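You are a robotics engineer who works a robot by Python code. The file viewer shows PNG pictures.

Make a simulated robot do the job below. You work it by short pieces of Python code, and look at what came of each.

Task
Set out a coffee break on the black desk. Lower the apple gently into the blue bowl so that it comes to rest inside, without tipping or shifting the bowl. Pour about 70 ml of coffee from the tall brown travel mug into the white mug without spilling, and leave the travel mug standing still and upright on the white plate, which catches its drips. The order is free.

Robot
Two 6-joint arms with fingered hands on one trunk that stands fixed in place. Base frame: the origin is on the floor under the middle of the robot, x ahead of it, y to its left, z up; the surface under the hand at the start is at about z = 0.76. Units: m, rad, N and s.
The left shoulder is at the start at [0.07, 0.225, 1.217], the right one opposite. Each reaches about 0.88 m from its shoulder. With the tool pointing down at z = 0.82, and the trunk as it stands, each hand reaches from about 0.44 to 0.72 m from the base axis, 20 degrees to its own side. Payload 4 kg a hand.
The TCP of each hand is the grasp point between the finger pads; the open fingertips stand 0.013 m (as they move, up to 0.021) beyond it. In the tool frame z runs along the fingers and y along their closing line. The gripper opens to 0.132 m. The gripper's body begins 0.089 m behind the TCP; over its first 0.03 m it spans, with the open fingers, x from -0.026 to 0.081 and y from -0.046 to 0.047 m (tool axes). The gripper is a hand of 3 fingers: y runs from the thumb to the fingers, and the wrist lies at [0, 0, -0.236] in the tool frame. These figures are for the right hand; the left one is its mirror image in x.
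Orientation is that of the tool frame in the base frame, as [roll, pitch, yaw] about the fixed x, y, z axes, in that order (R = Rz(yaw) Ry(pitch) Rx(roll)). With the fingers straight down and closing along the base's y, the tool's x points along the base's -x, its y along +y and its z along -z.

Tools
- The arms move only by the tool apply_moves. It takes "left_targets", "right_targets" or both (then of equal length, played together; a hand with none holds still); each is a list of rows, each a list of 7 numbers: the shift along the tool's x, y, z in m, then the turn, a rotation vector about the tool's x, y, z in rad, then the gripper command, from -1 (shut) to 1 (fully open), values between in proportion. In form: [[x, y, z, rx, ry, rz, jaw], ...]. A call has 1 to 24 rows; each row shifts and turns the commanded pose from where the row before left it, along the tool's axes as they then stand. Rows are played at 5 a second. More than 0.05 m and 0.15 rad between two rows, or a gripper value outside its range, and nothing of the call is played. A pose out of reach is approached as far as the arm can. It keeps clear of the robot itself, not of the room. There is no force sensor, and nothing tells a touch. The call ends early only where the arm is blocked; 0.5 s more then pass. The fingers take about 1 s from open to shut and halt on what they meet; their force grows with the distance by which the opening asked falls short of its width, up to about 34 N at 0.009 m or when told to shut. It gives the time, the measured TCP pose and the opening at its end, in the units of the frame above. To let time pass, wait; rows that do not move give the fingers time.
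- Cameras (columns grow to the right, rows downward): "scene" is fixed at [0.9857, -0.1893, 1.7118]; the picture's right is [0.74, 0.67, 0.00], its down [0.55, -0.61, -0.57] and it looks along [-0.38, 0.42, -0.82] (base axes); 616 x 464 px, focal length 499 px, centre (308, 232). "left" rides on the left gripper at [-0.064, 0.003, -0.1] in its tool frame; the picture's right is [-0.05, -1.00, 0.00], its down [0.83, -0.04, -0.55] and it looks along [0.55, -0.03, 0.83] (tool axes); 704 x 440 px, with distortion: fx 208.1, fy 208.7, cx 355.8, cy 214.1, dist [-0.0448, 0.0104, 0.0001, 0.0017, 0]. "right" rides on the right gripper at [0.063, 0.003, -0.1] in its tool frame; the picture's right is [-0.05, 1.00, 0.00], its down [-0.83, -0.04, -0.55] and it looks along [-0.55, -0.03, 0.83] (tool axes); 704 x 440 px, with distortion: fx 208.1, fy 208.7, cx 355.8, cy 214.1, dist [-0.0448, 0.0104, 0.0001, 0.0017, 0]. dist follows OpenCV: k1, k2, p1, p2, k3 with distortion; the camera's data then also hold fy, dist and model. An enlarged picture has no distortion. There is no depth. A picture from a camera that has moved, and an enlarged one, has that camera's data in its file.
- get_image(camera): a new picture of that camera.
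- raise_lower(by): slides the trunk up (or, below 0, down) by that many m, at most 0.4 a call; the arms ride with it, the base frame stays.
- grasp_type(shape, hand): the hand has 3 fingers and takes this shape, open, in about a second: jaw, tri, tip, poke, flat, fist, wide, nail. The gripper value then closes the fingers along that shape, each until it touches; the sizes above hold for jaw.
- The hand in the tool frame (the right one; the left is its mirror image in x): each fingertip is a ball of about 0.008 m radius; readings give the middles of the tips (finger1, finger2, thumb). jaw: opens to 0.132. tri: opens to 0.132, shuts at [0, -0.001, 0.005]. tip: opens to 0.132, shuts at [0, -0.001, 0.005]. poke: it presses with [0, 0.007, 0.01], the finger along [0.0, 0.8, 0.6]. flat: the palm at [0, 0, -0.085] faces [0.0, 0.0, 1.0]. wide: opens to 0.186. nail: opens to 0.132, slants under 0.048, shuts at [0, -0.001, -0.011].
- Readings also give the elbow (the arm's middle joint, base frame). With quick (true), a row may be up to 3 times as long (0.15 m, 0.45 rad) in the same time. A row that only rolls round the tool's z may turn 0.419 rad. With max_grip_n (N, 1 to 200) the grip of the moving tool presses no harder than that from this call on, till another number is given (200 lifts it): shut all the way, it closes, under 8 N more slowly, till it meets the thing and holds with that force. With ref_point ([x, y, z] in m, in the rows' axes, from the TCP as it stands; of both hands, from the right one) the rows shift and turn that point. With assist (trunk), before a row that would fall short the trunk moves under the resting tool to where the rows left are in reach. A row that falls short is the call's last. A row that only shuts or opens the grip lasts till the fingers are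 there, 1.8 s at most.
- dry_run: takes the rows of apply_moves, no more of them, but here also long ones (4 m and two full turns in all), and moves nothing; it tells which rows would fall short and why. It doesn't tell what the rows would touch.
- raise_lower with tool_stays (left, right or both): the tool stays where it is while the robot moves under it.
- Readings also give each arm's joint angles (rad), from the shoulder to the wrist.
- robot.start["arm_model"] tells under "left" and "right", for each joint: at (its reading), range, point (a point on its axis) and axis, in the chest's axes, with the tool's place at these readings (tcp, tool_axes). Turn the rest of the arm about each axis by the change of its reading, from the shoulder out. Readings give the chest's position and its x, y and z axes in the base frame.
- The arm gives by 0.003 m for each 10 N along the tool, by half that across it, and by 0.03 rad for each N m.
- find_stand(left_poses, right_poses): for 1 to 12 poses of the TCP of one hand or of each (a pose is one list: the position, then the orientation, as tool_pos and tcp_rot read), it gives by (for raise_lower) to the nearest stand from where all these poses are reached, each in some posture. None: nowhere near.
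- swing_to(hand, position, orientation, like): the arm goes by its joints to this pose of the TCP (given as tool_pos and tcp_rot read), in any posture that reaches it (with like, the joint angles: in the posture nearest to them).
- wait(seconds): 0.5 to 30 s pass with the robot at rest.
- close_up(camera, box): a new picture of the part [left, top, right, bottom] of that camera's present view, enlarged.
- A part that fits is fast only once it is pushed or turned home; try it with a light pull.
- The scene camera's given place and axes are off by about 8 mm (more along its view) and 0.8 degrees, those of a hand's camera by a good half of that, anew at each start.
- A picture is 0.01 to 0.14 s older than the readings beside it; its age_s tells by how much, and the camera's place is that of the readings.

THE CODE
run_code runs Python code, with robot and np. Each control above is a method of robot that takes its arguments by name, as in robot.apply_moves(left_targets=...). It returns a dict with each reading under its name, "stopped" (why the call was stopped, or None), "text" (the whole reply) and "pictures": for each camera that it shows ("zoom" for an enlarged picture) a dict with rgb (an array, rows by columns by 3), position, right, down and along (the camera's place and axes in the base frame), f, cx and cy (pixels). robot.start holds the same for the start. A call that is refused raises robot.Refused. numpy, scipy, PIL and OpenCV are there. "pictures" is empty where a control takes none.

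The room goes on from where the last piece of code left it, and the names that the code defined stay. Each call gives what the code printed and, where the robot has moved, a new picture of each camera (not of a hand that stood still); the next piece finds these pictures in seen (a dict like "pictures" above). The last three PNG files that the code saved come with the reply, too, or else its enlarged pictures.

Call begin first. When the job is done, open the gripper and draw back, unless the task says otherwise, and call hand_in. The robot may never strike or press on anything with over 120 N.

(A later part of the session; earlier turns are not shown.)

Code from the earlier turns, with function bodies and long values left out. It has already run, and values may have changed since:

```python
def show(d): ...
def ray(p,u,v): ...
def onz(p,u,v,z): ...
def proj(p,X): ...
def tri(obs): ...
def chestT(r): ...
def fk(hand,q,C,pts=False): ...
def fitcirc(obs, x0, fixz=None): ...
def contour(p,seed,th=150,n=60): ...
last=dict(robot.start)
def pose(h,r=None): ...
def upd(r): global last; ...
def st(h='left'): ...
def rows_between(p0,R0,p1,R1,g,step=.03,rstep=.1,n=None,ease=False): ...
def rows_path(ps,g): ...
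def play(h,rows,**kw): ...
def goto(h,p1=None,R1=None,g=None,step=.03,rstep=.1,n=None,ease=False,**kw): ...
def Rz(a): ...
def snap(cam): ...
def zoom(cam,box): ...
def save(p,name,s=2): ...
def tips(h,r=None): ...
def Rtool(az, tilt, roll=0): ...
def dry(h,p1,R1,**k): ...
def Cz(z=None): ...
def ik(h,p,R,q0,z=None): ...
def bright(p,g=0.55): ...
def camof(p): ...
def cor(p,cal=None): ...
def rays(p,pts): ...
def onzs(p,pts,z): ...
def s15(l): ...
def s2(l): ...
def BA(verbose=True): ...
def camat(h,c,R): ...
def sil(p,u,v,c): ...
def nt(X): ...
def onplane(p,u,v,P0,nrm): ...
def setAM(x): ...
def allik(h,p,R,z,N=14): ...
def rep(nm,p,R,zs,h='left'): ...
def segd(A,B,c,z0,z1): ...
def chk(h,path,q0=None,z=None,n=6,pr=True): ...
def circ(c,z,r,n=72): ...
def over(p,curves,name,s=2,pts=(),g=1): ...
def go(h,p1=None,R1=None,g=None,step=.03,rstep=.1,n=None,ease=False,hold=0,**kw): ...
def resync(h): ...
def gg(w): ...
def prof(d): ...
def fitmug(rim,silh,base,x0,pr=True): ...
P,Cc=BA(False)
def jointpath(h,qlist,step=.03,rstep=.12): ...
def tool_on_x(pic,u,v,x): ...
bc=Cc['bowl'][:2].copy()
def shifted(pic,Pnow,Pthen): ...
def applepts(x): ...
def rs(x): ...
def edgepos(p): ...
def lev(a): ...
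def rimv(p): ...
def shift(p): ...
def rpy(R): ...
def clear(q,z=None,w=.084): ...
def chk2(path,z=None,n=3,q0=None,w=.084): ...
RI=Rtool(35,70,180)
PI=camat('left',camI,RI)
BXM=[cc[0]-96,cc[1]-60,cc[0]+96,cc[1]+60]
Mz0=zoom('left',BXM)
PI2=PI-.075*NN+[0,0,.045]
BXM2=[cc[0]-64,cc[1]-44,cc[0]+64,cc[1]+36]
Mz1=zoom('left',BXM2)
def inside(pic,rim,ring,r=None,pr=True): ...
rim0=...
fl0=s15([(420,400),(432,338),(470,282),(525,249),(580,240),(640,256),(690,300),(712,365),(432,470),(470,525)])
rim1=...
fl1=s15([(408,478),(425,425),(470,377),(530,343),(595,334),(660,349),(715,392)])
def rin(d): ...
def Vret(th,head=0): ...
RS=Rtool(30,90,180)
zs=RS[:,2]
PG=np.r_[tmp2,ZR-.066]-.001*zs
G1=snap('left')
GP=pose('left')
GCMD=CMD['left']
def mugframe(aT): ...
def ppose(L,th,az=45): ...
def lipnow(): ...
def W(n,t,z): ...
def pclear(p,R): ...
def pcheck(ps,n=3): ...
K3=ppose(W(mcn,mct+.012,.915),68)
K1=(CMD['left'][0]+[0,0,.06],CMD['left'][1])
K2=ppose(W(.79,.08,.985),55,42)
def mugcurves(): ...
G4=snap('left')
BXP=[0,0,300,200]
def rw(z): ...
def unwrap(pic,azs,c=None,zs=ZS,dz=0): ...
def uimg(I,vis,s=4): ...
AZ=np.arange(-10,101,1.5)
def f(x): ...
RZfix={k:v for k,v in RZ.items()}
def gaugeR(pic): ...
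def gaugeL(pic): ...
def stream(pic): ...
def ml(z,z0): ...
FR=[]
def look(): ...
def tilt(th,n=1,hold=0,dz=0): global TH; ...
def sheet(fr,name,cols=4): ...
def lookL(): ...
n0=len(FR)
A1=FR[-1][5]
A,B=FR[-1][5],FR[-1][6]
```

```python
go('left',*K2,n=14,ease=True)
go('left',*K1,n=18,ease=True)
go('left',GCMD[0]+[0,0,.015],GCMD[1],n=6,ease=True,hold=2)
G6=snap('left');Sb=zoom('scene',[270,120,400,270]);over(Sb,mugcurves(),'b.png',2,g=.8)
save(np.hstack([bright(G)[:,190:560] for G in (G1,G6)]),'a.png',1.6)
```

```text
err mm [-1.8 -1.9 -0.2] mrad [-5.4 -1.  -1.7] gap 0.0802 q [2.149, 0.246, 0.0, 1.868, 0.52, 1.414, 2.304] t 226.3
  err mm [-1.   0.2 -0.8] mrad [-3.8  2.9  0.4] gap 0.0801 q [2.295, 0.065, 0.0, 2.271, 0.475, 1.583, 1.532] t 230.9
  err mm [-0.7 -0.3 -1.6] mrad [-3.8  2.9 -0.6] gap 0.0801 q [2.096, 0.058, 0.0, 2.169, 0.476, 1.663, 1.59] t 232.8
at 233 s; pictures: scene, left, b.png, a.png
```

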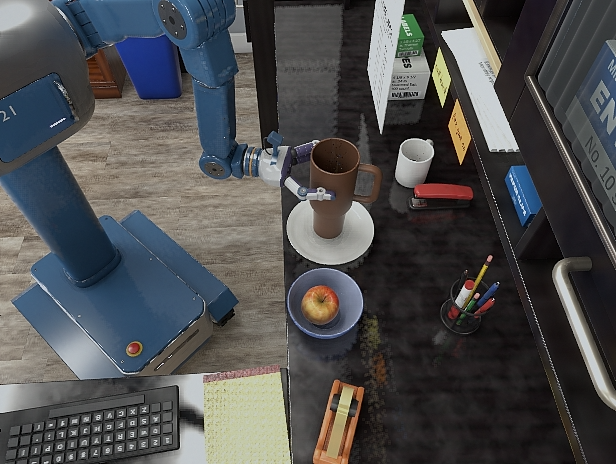

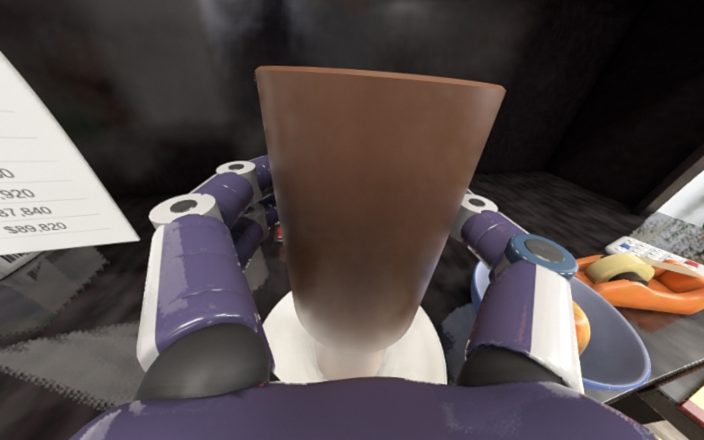

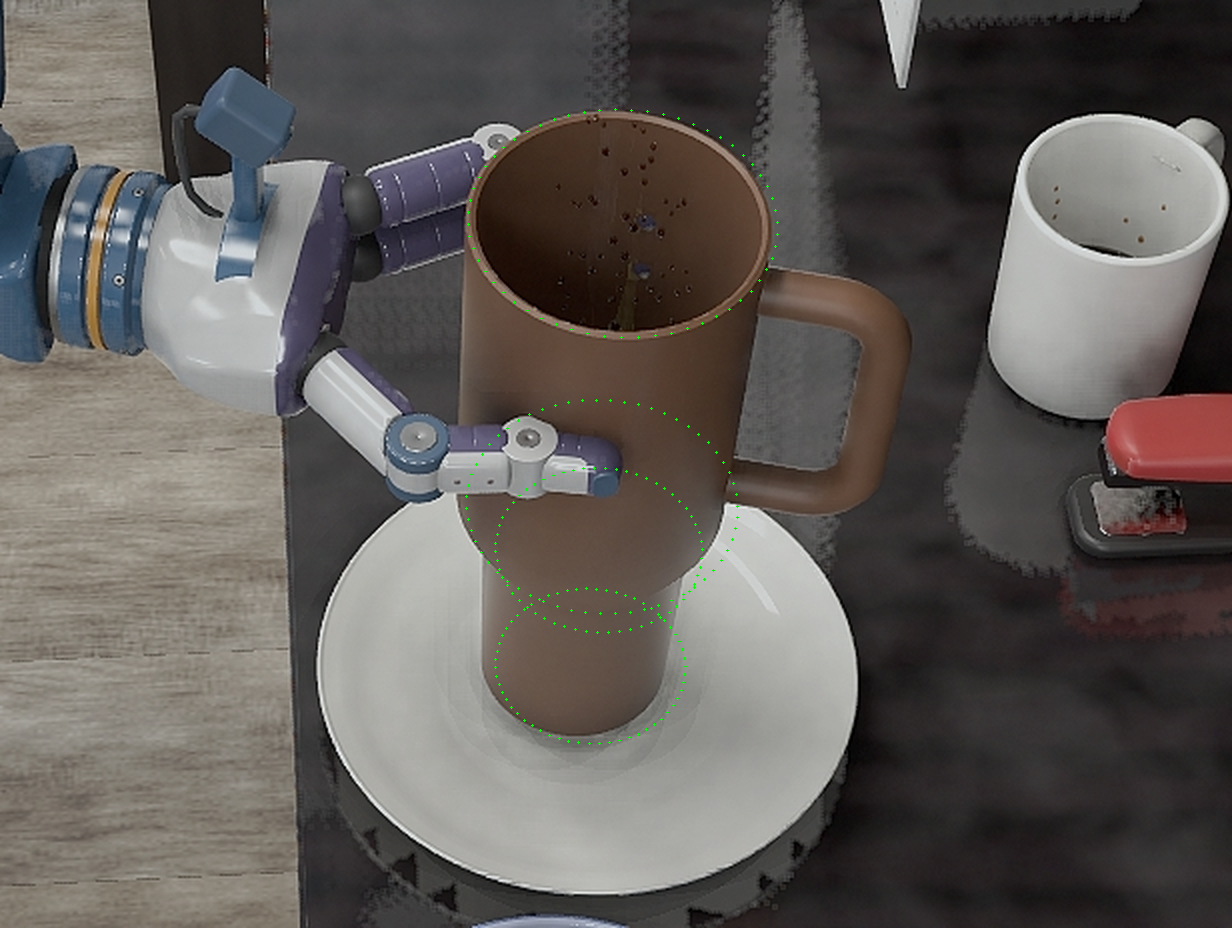

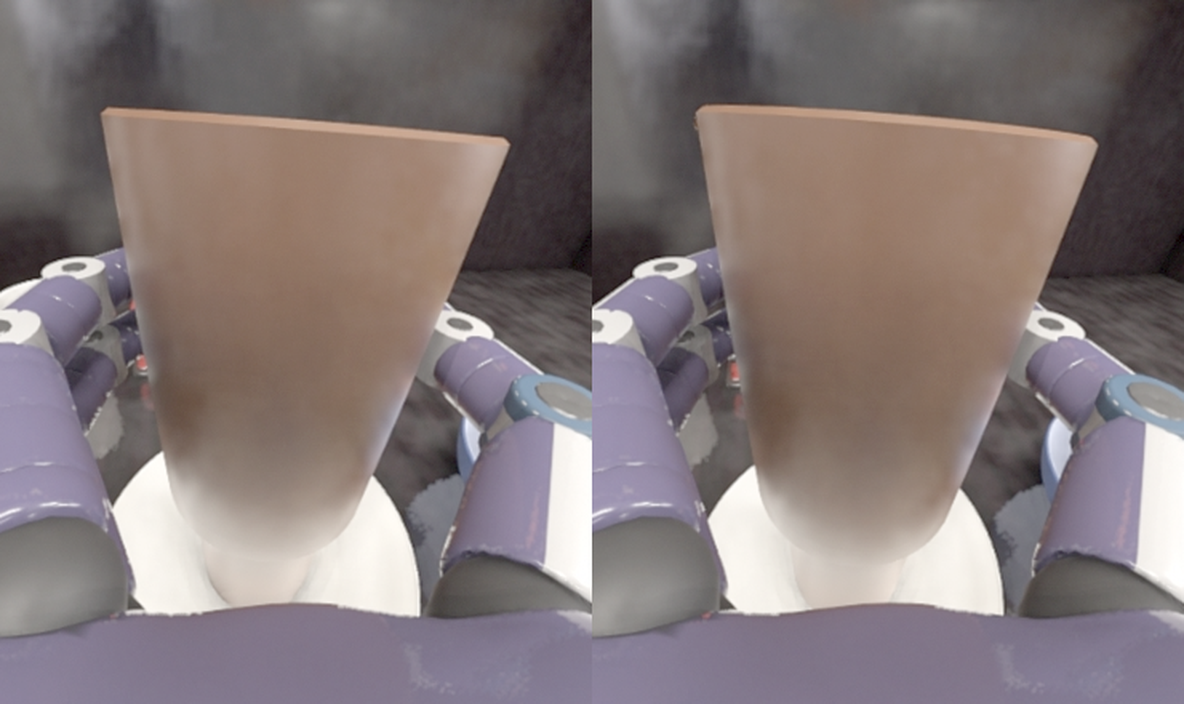

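```python
RS2=Rtool(30,91.4,180)
go('left',GCMD[0]+[0,0,.006],RS2,n=3,hold=1)
for dz in (.004,.002,0,-.002,-.004):
    go('left',GCMD[0]+[0,0,dz],n=1,hold=1);print(dz,last['left_tool_pos'],'pick z',GP[0][2])
Sb=zoom('scene',[280,180,380,270]);save(bright(Sb,1.3),'b.png',1.5)
```

```text
err mm [-0.3 -0.8 -0.5] mrad [1.3 4.1 0.4] gap 0.0801 q [2.046, 0.058, 0.0, 2.14, 0.475, 1.707, 1.597] t 233.9
  err mm [-0.3 -0.2 -1.6] mrad [ 1.5  4.2 -2.6] gap 0.0801 q [2.04, 0.054, 0.0, 2.136, 0.478, 1.705, 1.599] t 234.5
0.004 [0.5947, 0.3536, 0.9485] pick z 0.9442
  err mm [-1.1 -0.3 -2.2] mrad [ 1.4  4.2 -1.6] gap 0.0801 q [2.032, 0.056, 0.0, 2.133, 0.476, 1.71, 1.6] t 235.1
0.002 [0.5939, 0.3535, 0.9459] pick z 0.9442
  err mm [-3.1 -1.5 -0.4] mrad [0.1 3.2 1.4] gap 0.0801 q [2.026, 0.058, 0.0, 2.129, 0.476, 1.714, 1.604] t 235.6
0 [0.5919, 0.3523, 0.9457] pick z 0.9442
  err mm [-2.1 -1.2  1.1] mrad [ 3.9 -0.2 -0.6] gap 0.0801 q [2.023, 0.052, 0.0, 2.122, 0.48, 1.712, 1.602] t 236.1
-0.002 [0.5929, 0.3526, 0.9452] pick z 0.9442
  err mm [-2.7 -1.2  3.5] mrad [ 4.  -5.  -0.6] gap 0.0801 q [2.018, 0.056, 0.0, 2.121, 0.476, 1.717, 1.604] t 236.6
-0.004 [0.5923, 0.3526, 0.9456] pick z 0.9442
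at 237 s; pictures: scene, left, b.png
```

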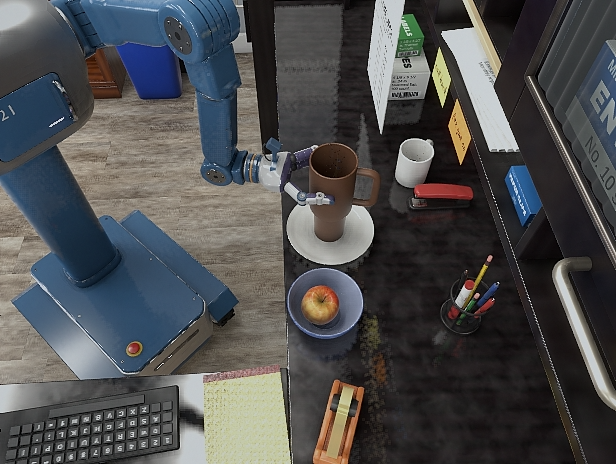

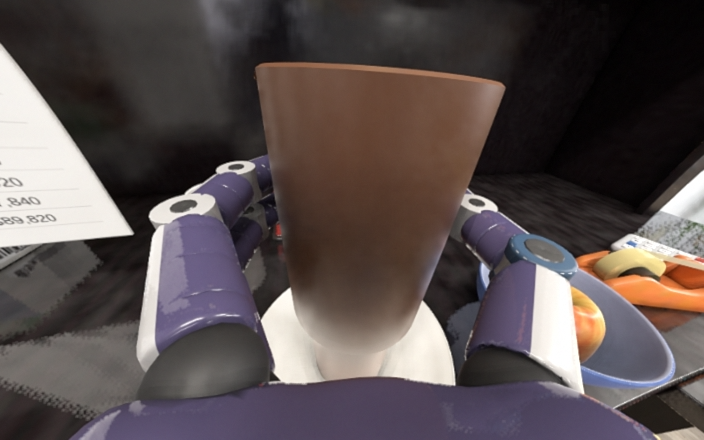

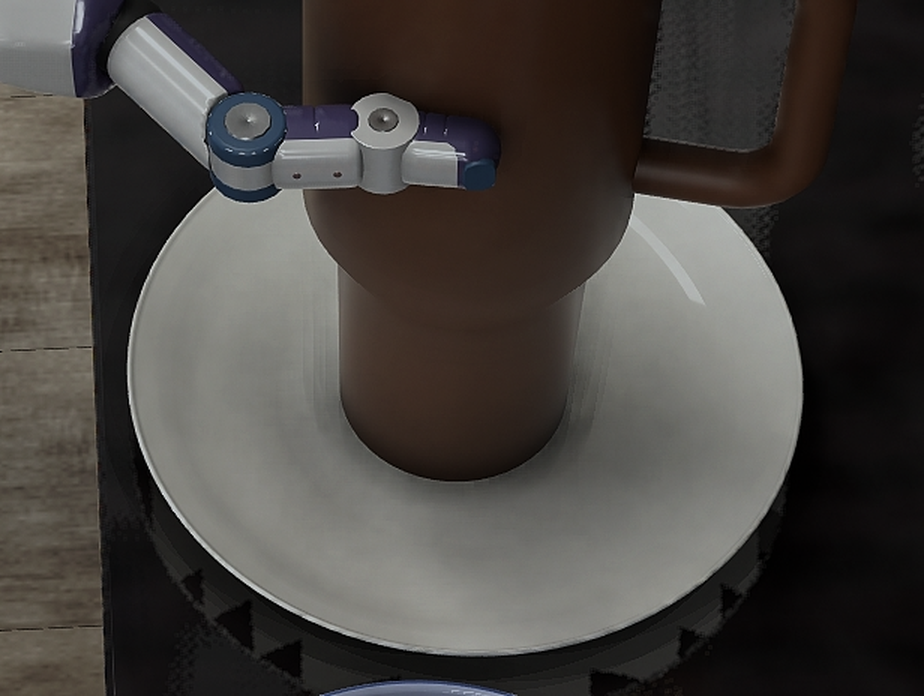

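```python
go('left',GCMD[0]+[0,0,-.0005],n=1)
go('left',g=gg(.092),hold=1)
go('left',g=1,hold=1)
go('left',PG-.025*zs+[0,0,.012],RS,n=4)
go('left',PG-.025*zs+[0,0,.135],RS,step=.02,ease=True)
go('left',[.575,.46,1.085],RI,step=.025,rstep=.06)
go('left',[.615,.535,1.055],RI,step=.02,g=gg(.085))
go('left',PI2,RI,step=.02,hold=2);Nz1=zoom('left',BXM2)
go('left',PI,RI,step=.02,hold=2);Nz0=zoom('left',BXM)
save(bright(Nz1,1.0),'a.png',1.5);save(bright(Nz0,.9),'b.png',1.5)
```

```text
err mm [-1.1 -0.8  0.8] mrad [ 0.9  2.5 -1.6] gap 0.0801 q [2.026, 0.056, 0.0, 2.128, 0.476, 1.712, 1.602] t 237.1
  err mm [-1.5 -1.1 -1.2] mrad [2.2 2.2 0.4] gap 0.0937 q [2.023, 0.054, 0.0, 2.124, 0.476, 1.712, 1.602] t 238.2
  err mm [-1.5 -1.  -1.2] mrad [ 1.6  3.  -1.6] gap 0.132 q [2.023, 0.056, 0.0, 2.124, 0.476, 1.712, 1.602] t 239.2
  err mm [-0.2 -1.  -2. ] mrad [ 1.7 -2.2 -1.6] gap 0.132 q [2.037, -0.014, 0.0, 2.211, 0.541, 1.738, 1.674] t 241.1
  err mm [-1.7 -1.2 -1.2] mrad [ 1.7 -2.3 -2.6] gap 0.132 q [2.494, -0.024, 0.0, 2.417, 0.538, 1.515, 1.557] t 243.6
  err mm [-2.3 -1.7 -1.3] mrad [-0.3 -0.5  9.2] gap 0.132 q [2.923, 0.883, 0.0, 2.295, 0.532, 1.155, 0.546] t 245.4
  err mm [-0.5 -2.1 -0.3] mrad [-0.3  0.7 10.3] gap 0.0837 q [2.82, 1.063, 0.0, 2.04, 0.396, 0.995, 0.417] t 246.9
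  err mm [-1.4 -1.3 -0.7] mrad [ 1.7 -2.8 10.2] gap 0.0843 q [2.635, 0.993, 0.0, 1.96, 0.278, 0.953, 0.621] t 248.8
  err mm [-2.4 -0.8 -1.3] mrad [-1.7  0.9 -0.7] gap 0.0843 q [2.328, 0.824, 0.0, 1.621, 0.175, 0.74, 0.934] t 251.4
at 251 s; pictures: scene, left, a.png, b.png
```

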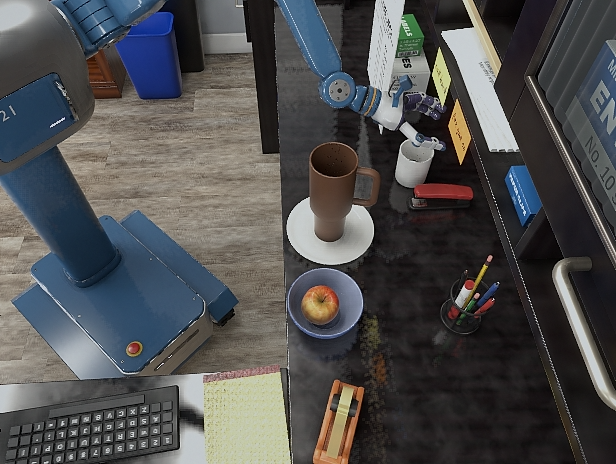

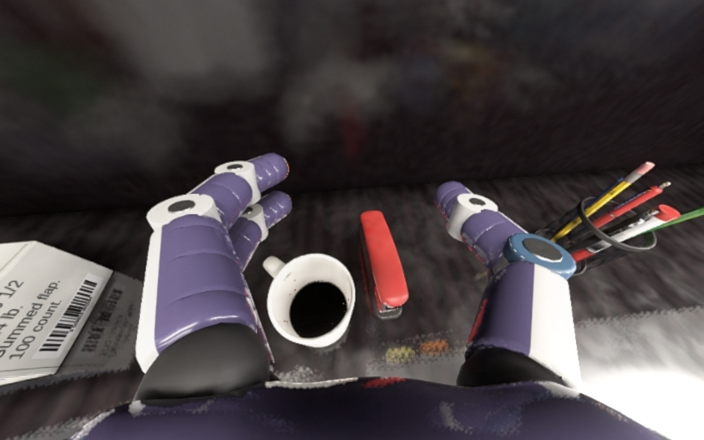

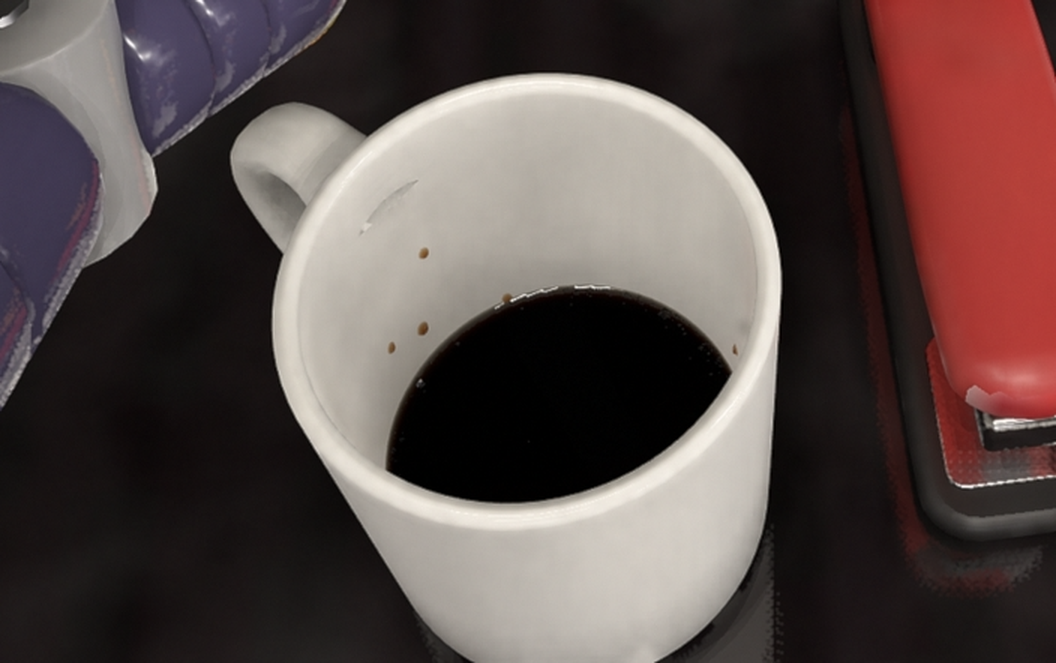

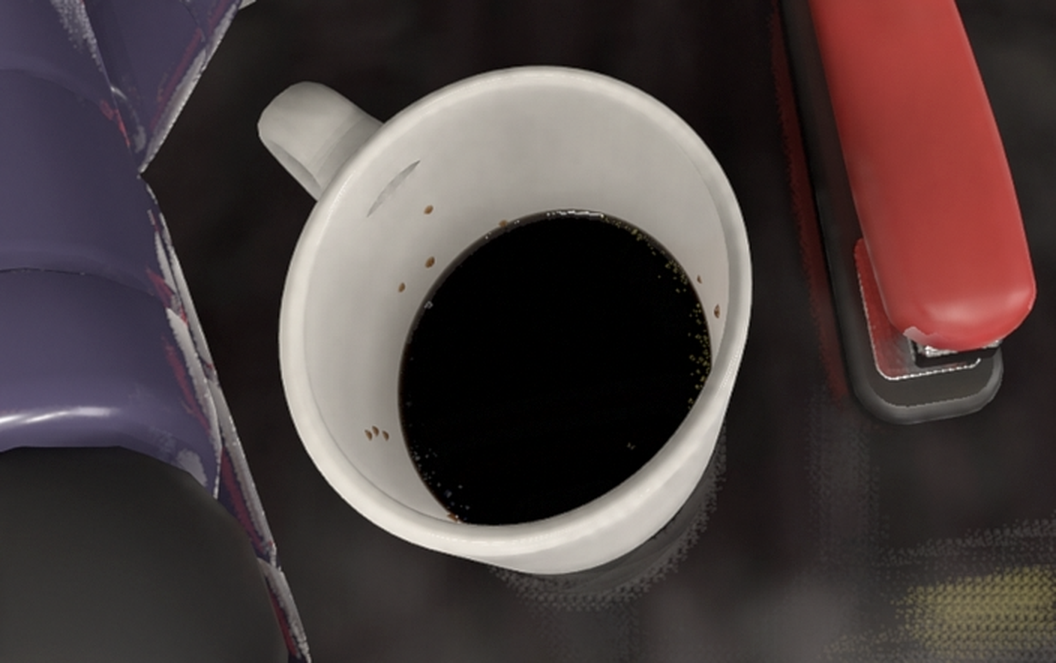

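```python
r0=s15([(279,343),(291,258),(323,192),(383,122),(455,82),(540,66),(625,84),(694,133),(739,203),(752,283),(742,358),(314,468),(379,532),(434,550),(289,408)])
c0=s15([(398,385),(408,325),(448,263),(505,224),(570,209),(630,224),(682,265),(710,340),(410,455),(450,515)])
r1=s15([(272,320),(284,250),(307,204),(367,135),(452,89),(552,72),(652,91),(727,141),(770,211),(782,276),(282,380),(777,326)])
c1=s15([(386,465),(398,408),(440,345),(505,301),(578,285),(645,296),(700,331),(732,372)])
f0=inside(Mz0,rim0,fl0);g0=inside(Nz0,r0,c0);f1=inside(Mz1,rim1,fl1);g1=inside(Nz1,r1,c1)
for f_,g_ in((f0,g0),(f1,g1)):
    h=g_[0]-f_[0];print('depth mm %.1f  ml %.1f'%(h*1e3,np.pi*h*(f_[1]**2+f_[1]*g_[1]+g_[1]**2)/3*1e6))
for (Pa,ra,fa,Pb,rb,cb) in((Mz0,rim0,fl0,Nz0,r0,c0),(Mz1,rim1,fl1,Nz1,r1,c1)):
    h=inside(Pb,rb,cb,r=.0347,pr=False)[0]-inside(Pa,ra,fa,r=.0341,pr=False)[0];print('fixed radii: %.1f mm, %.1f ml'%(h*1e3,h*np.pi*.0344**2*1e6))
```

```text
rim [0.6353 0.6183] r 0.0401 ring z 0.7683 r 0.0339 rms 0.0004
rim [0.6344 0.6179] r 0.0400 ring z 0.7884 r 0.0340 rms 0.0003
rim [0.6373 0.619 ] r 0.0401 ring z 0.7656 r 0.0343 rms 0.0002
rim [0.6351 0.6186] r 0.0400 ring z 0.7858 r 0.0344 rms 0.0001
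depth mm 20.1  ml 72.7
depth mm 20.3  ml 74.9
fixed radii: 18.5 mm, 68.9 ml
fixed radii: 19.0 mm, 70.6 ml
at 251 s; pictures: none, as the robot has not moved
```

```python
go('left',PI2,RI,step=.02)
go('left',[.615,.535,1.055],RI,step=.02)
go('left',[.575,.46,1.095],RI,step=.025)
if dry('left',[.55,.29,1.13],Rtool(15,75,180)): go('left',[.55,.29,1.13],Rtool(15,75,180),step=.025,g=1,hold=2)
upd(robot.wait(seconds=2));st()
F=zoom('scene',[260,110,520,350]);save(F,'a.png',1.8)
F2=zoom('right',[250,215,410,365]);save(F2,'b.png',1.6)
Sj=zoom('scene',[260,180,420,350]);over(Sj,[circ(bc,.8298,.0744),circ(Cc['plate'],.7812,.0992)],'c.png',1.5)
```

```text
err mm [ 0.5 -2.  -0.2] mrad [-1.2  1.3  1.2] gap 0.0843 q [2.642, 1.004, 0.0, 1.962, 0.274, 0.949, 0.607] t 253.7
  err mm [-1.9 -1.5  0.5] mrad [-0.8  1.5  5.3] gap 0.0843 q [2.829, 1.073, 0.0, 2.042, 0.398, 0.995, 0.401] t 254.6
  err mm [ 1.4 -0.2 -1.1] mrad [1.7 0.9 8. ] gap 0.0843 q [2.946, 0.871, 0.0, 2.279, 0.562, 1.133, 0.522] t 256.0
every row is in reach
left fingertips at the last pose, as now bent (base frame): [[0.541, 0.34, 1.14], [0.535, 0.338, 1.117], [0.563, 0.241, 1.129]]
  err mm [ 1.6 -1.4 -3.6] mrad [-0.4 -1.1  4.3] gap 0.1318 q [3.002, 0.061, 0.0, 2.555, 0.332, 0.915, 1.372] t 259.0
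left t 261.0 pos [0.5517 0.2889 1.1263] x [-0.2486 -0.0684 -0.9662] y [-0.2611  0.9653 -0.0012] z [ 0.9328  0.252  -0.2578] gap 0.1318 q [3.002, 0.061, 0.0, 2.555, 0.332, 0.915, 1.372] elb [0.1454, 0.2427, 1.4666] chest [0.0221, 0.0004, 1.1515] stopped None
at 261 s; pictures: scene, left, a.png, b.png, c.png
```

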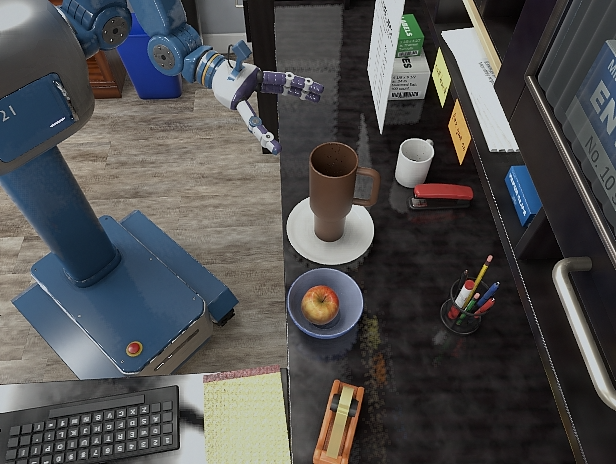

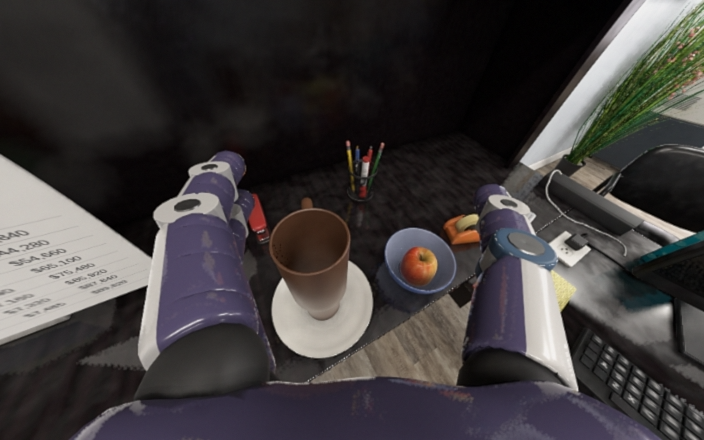

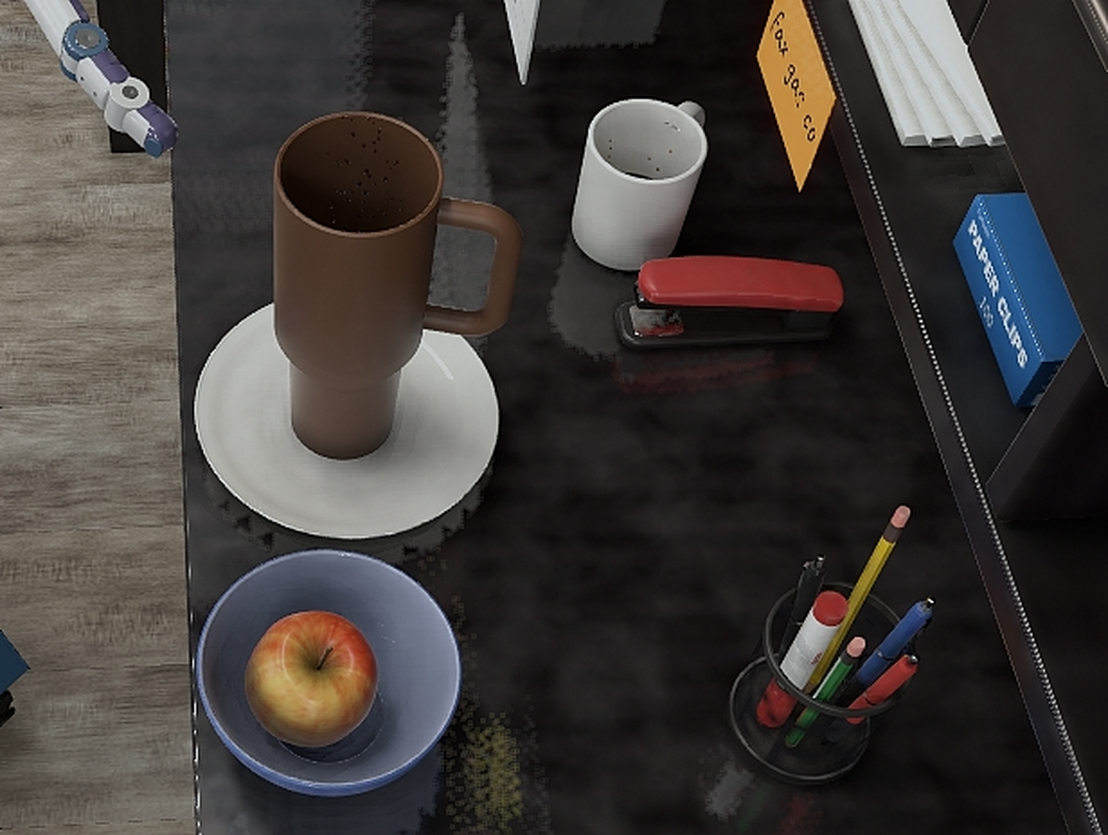

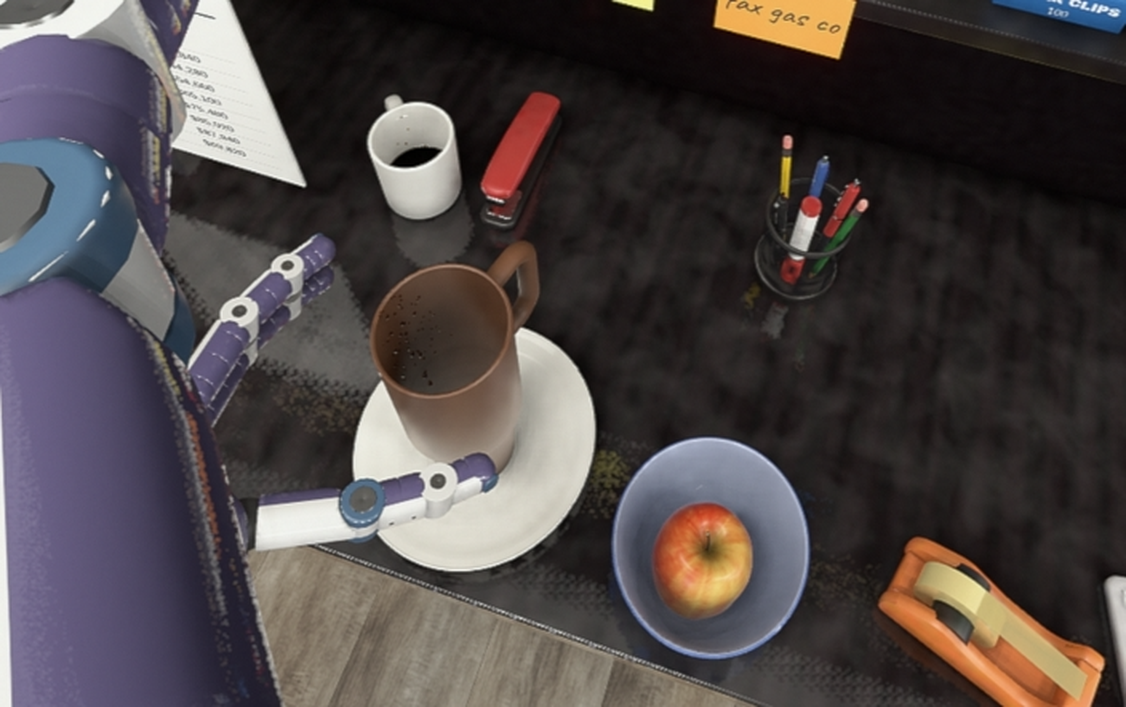

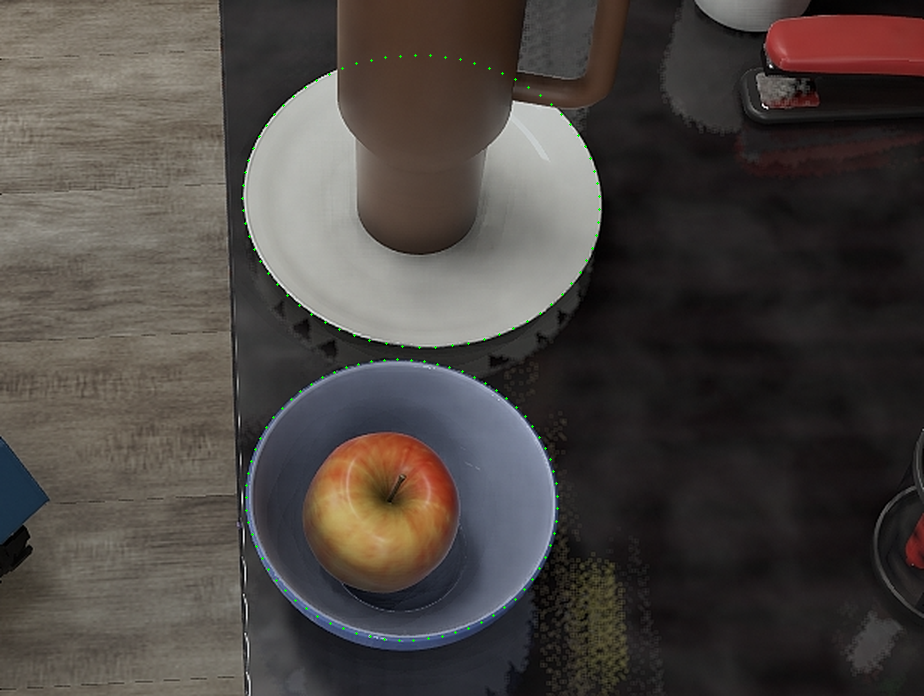

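```python
upd(robot.raise_lower(by=0.12));upd(robot.wait(seconds=1));st();st('right')
```

```text
left t 263.9 pos [0.5539 0.2895 1.2442] x [-0.2515 -0.0689 -0.9654] y [-0.2629  0.9648 -0.0004] z [ 0.9315  0.2537 -0.2607] gap 0.1318 q [3.002, 0.065, 0.0, 2.555, 0.333, 0.915, 1.368] elb [0.1451, 0.2488, 1.5854] chest [0.0243, 0.0007, 1.2702] stopped None
right t 263.9 pos [0.6104 0.1227 1.6707] x [0.0083 0.2538 0.9672] y [ 0.8701 -0.4785  0.1181] z [ 0.4928  0.8406 -0.2249] gap 0.1319 q [2.78, -0.257, 0.0, 0.665, 1.208, -1.068, 0.637] elb [0.2064, -0.1421, 1.5522] chest [0.0243, 0.0007, 1.2702] stopped None
at 264 s; pictures: scene, right, left
```

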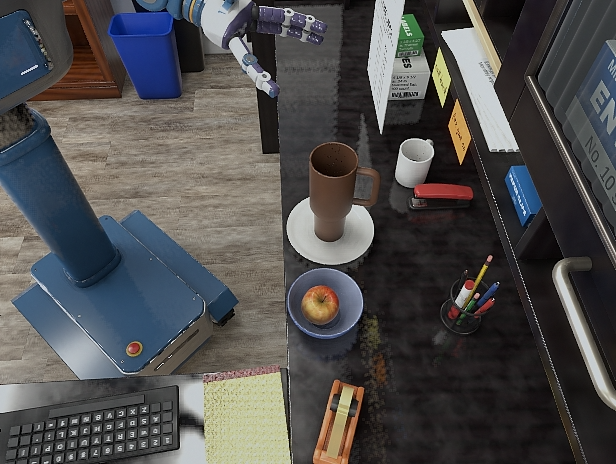

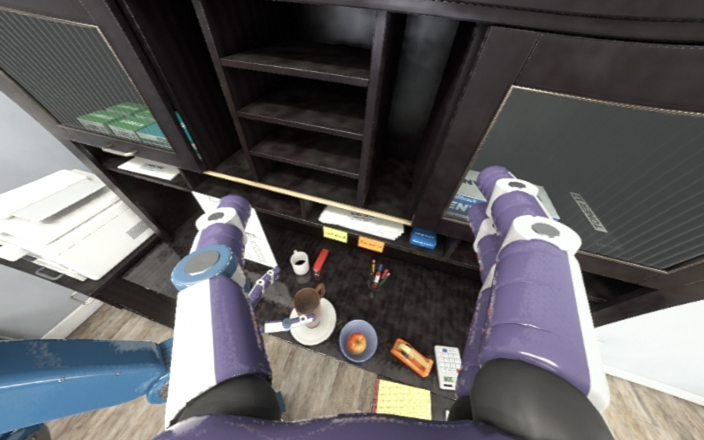

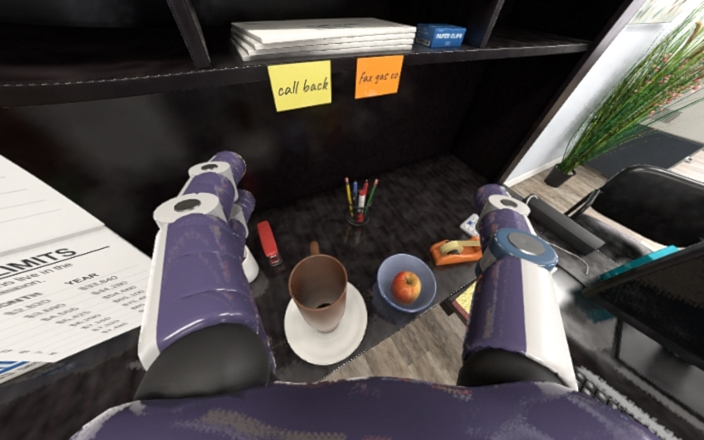

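Request:
hand_in()

```text
Handed in.
```

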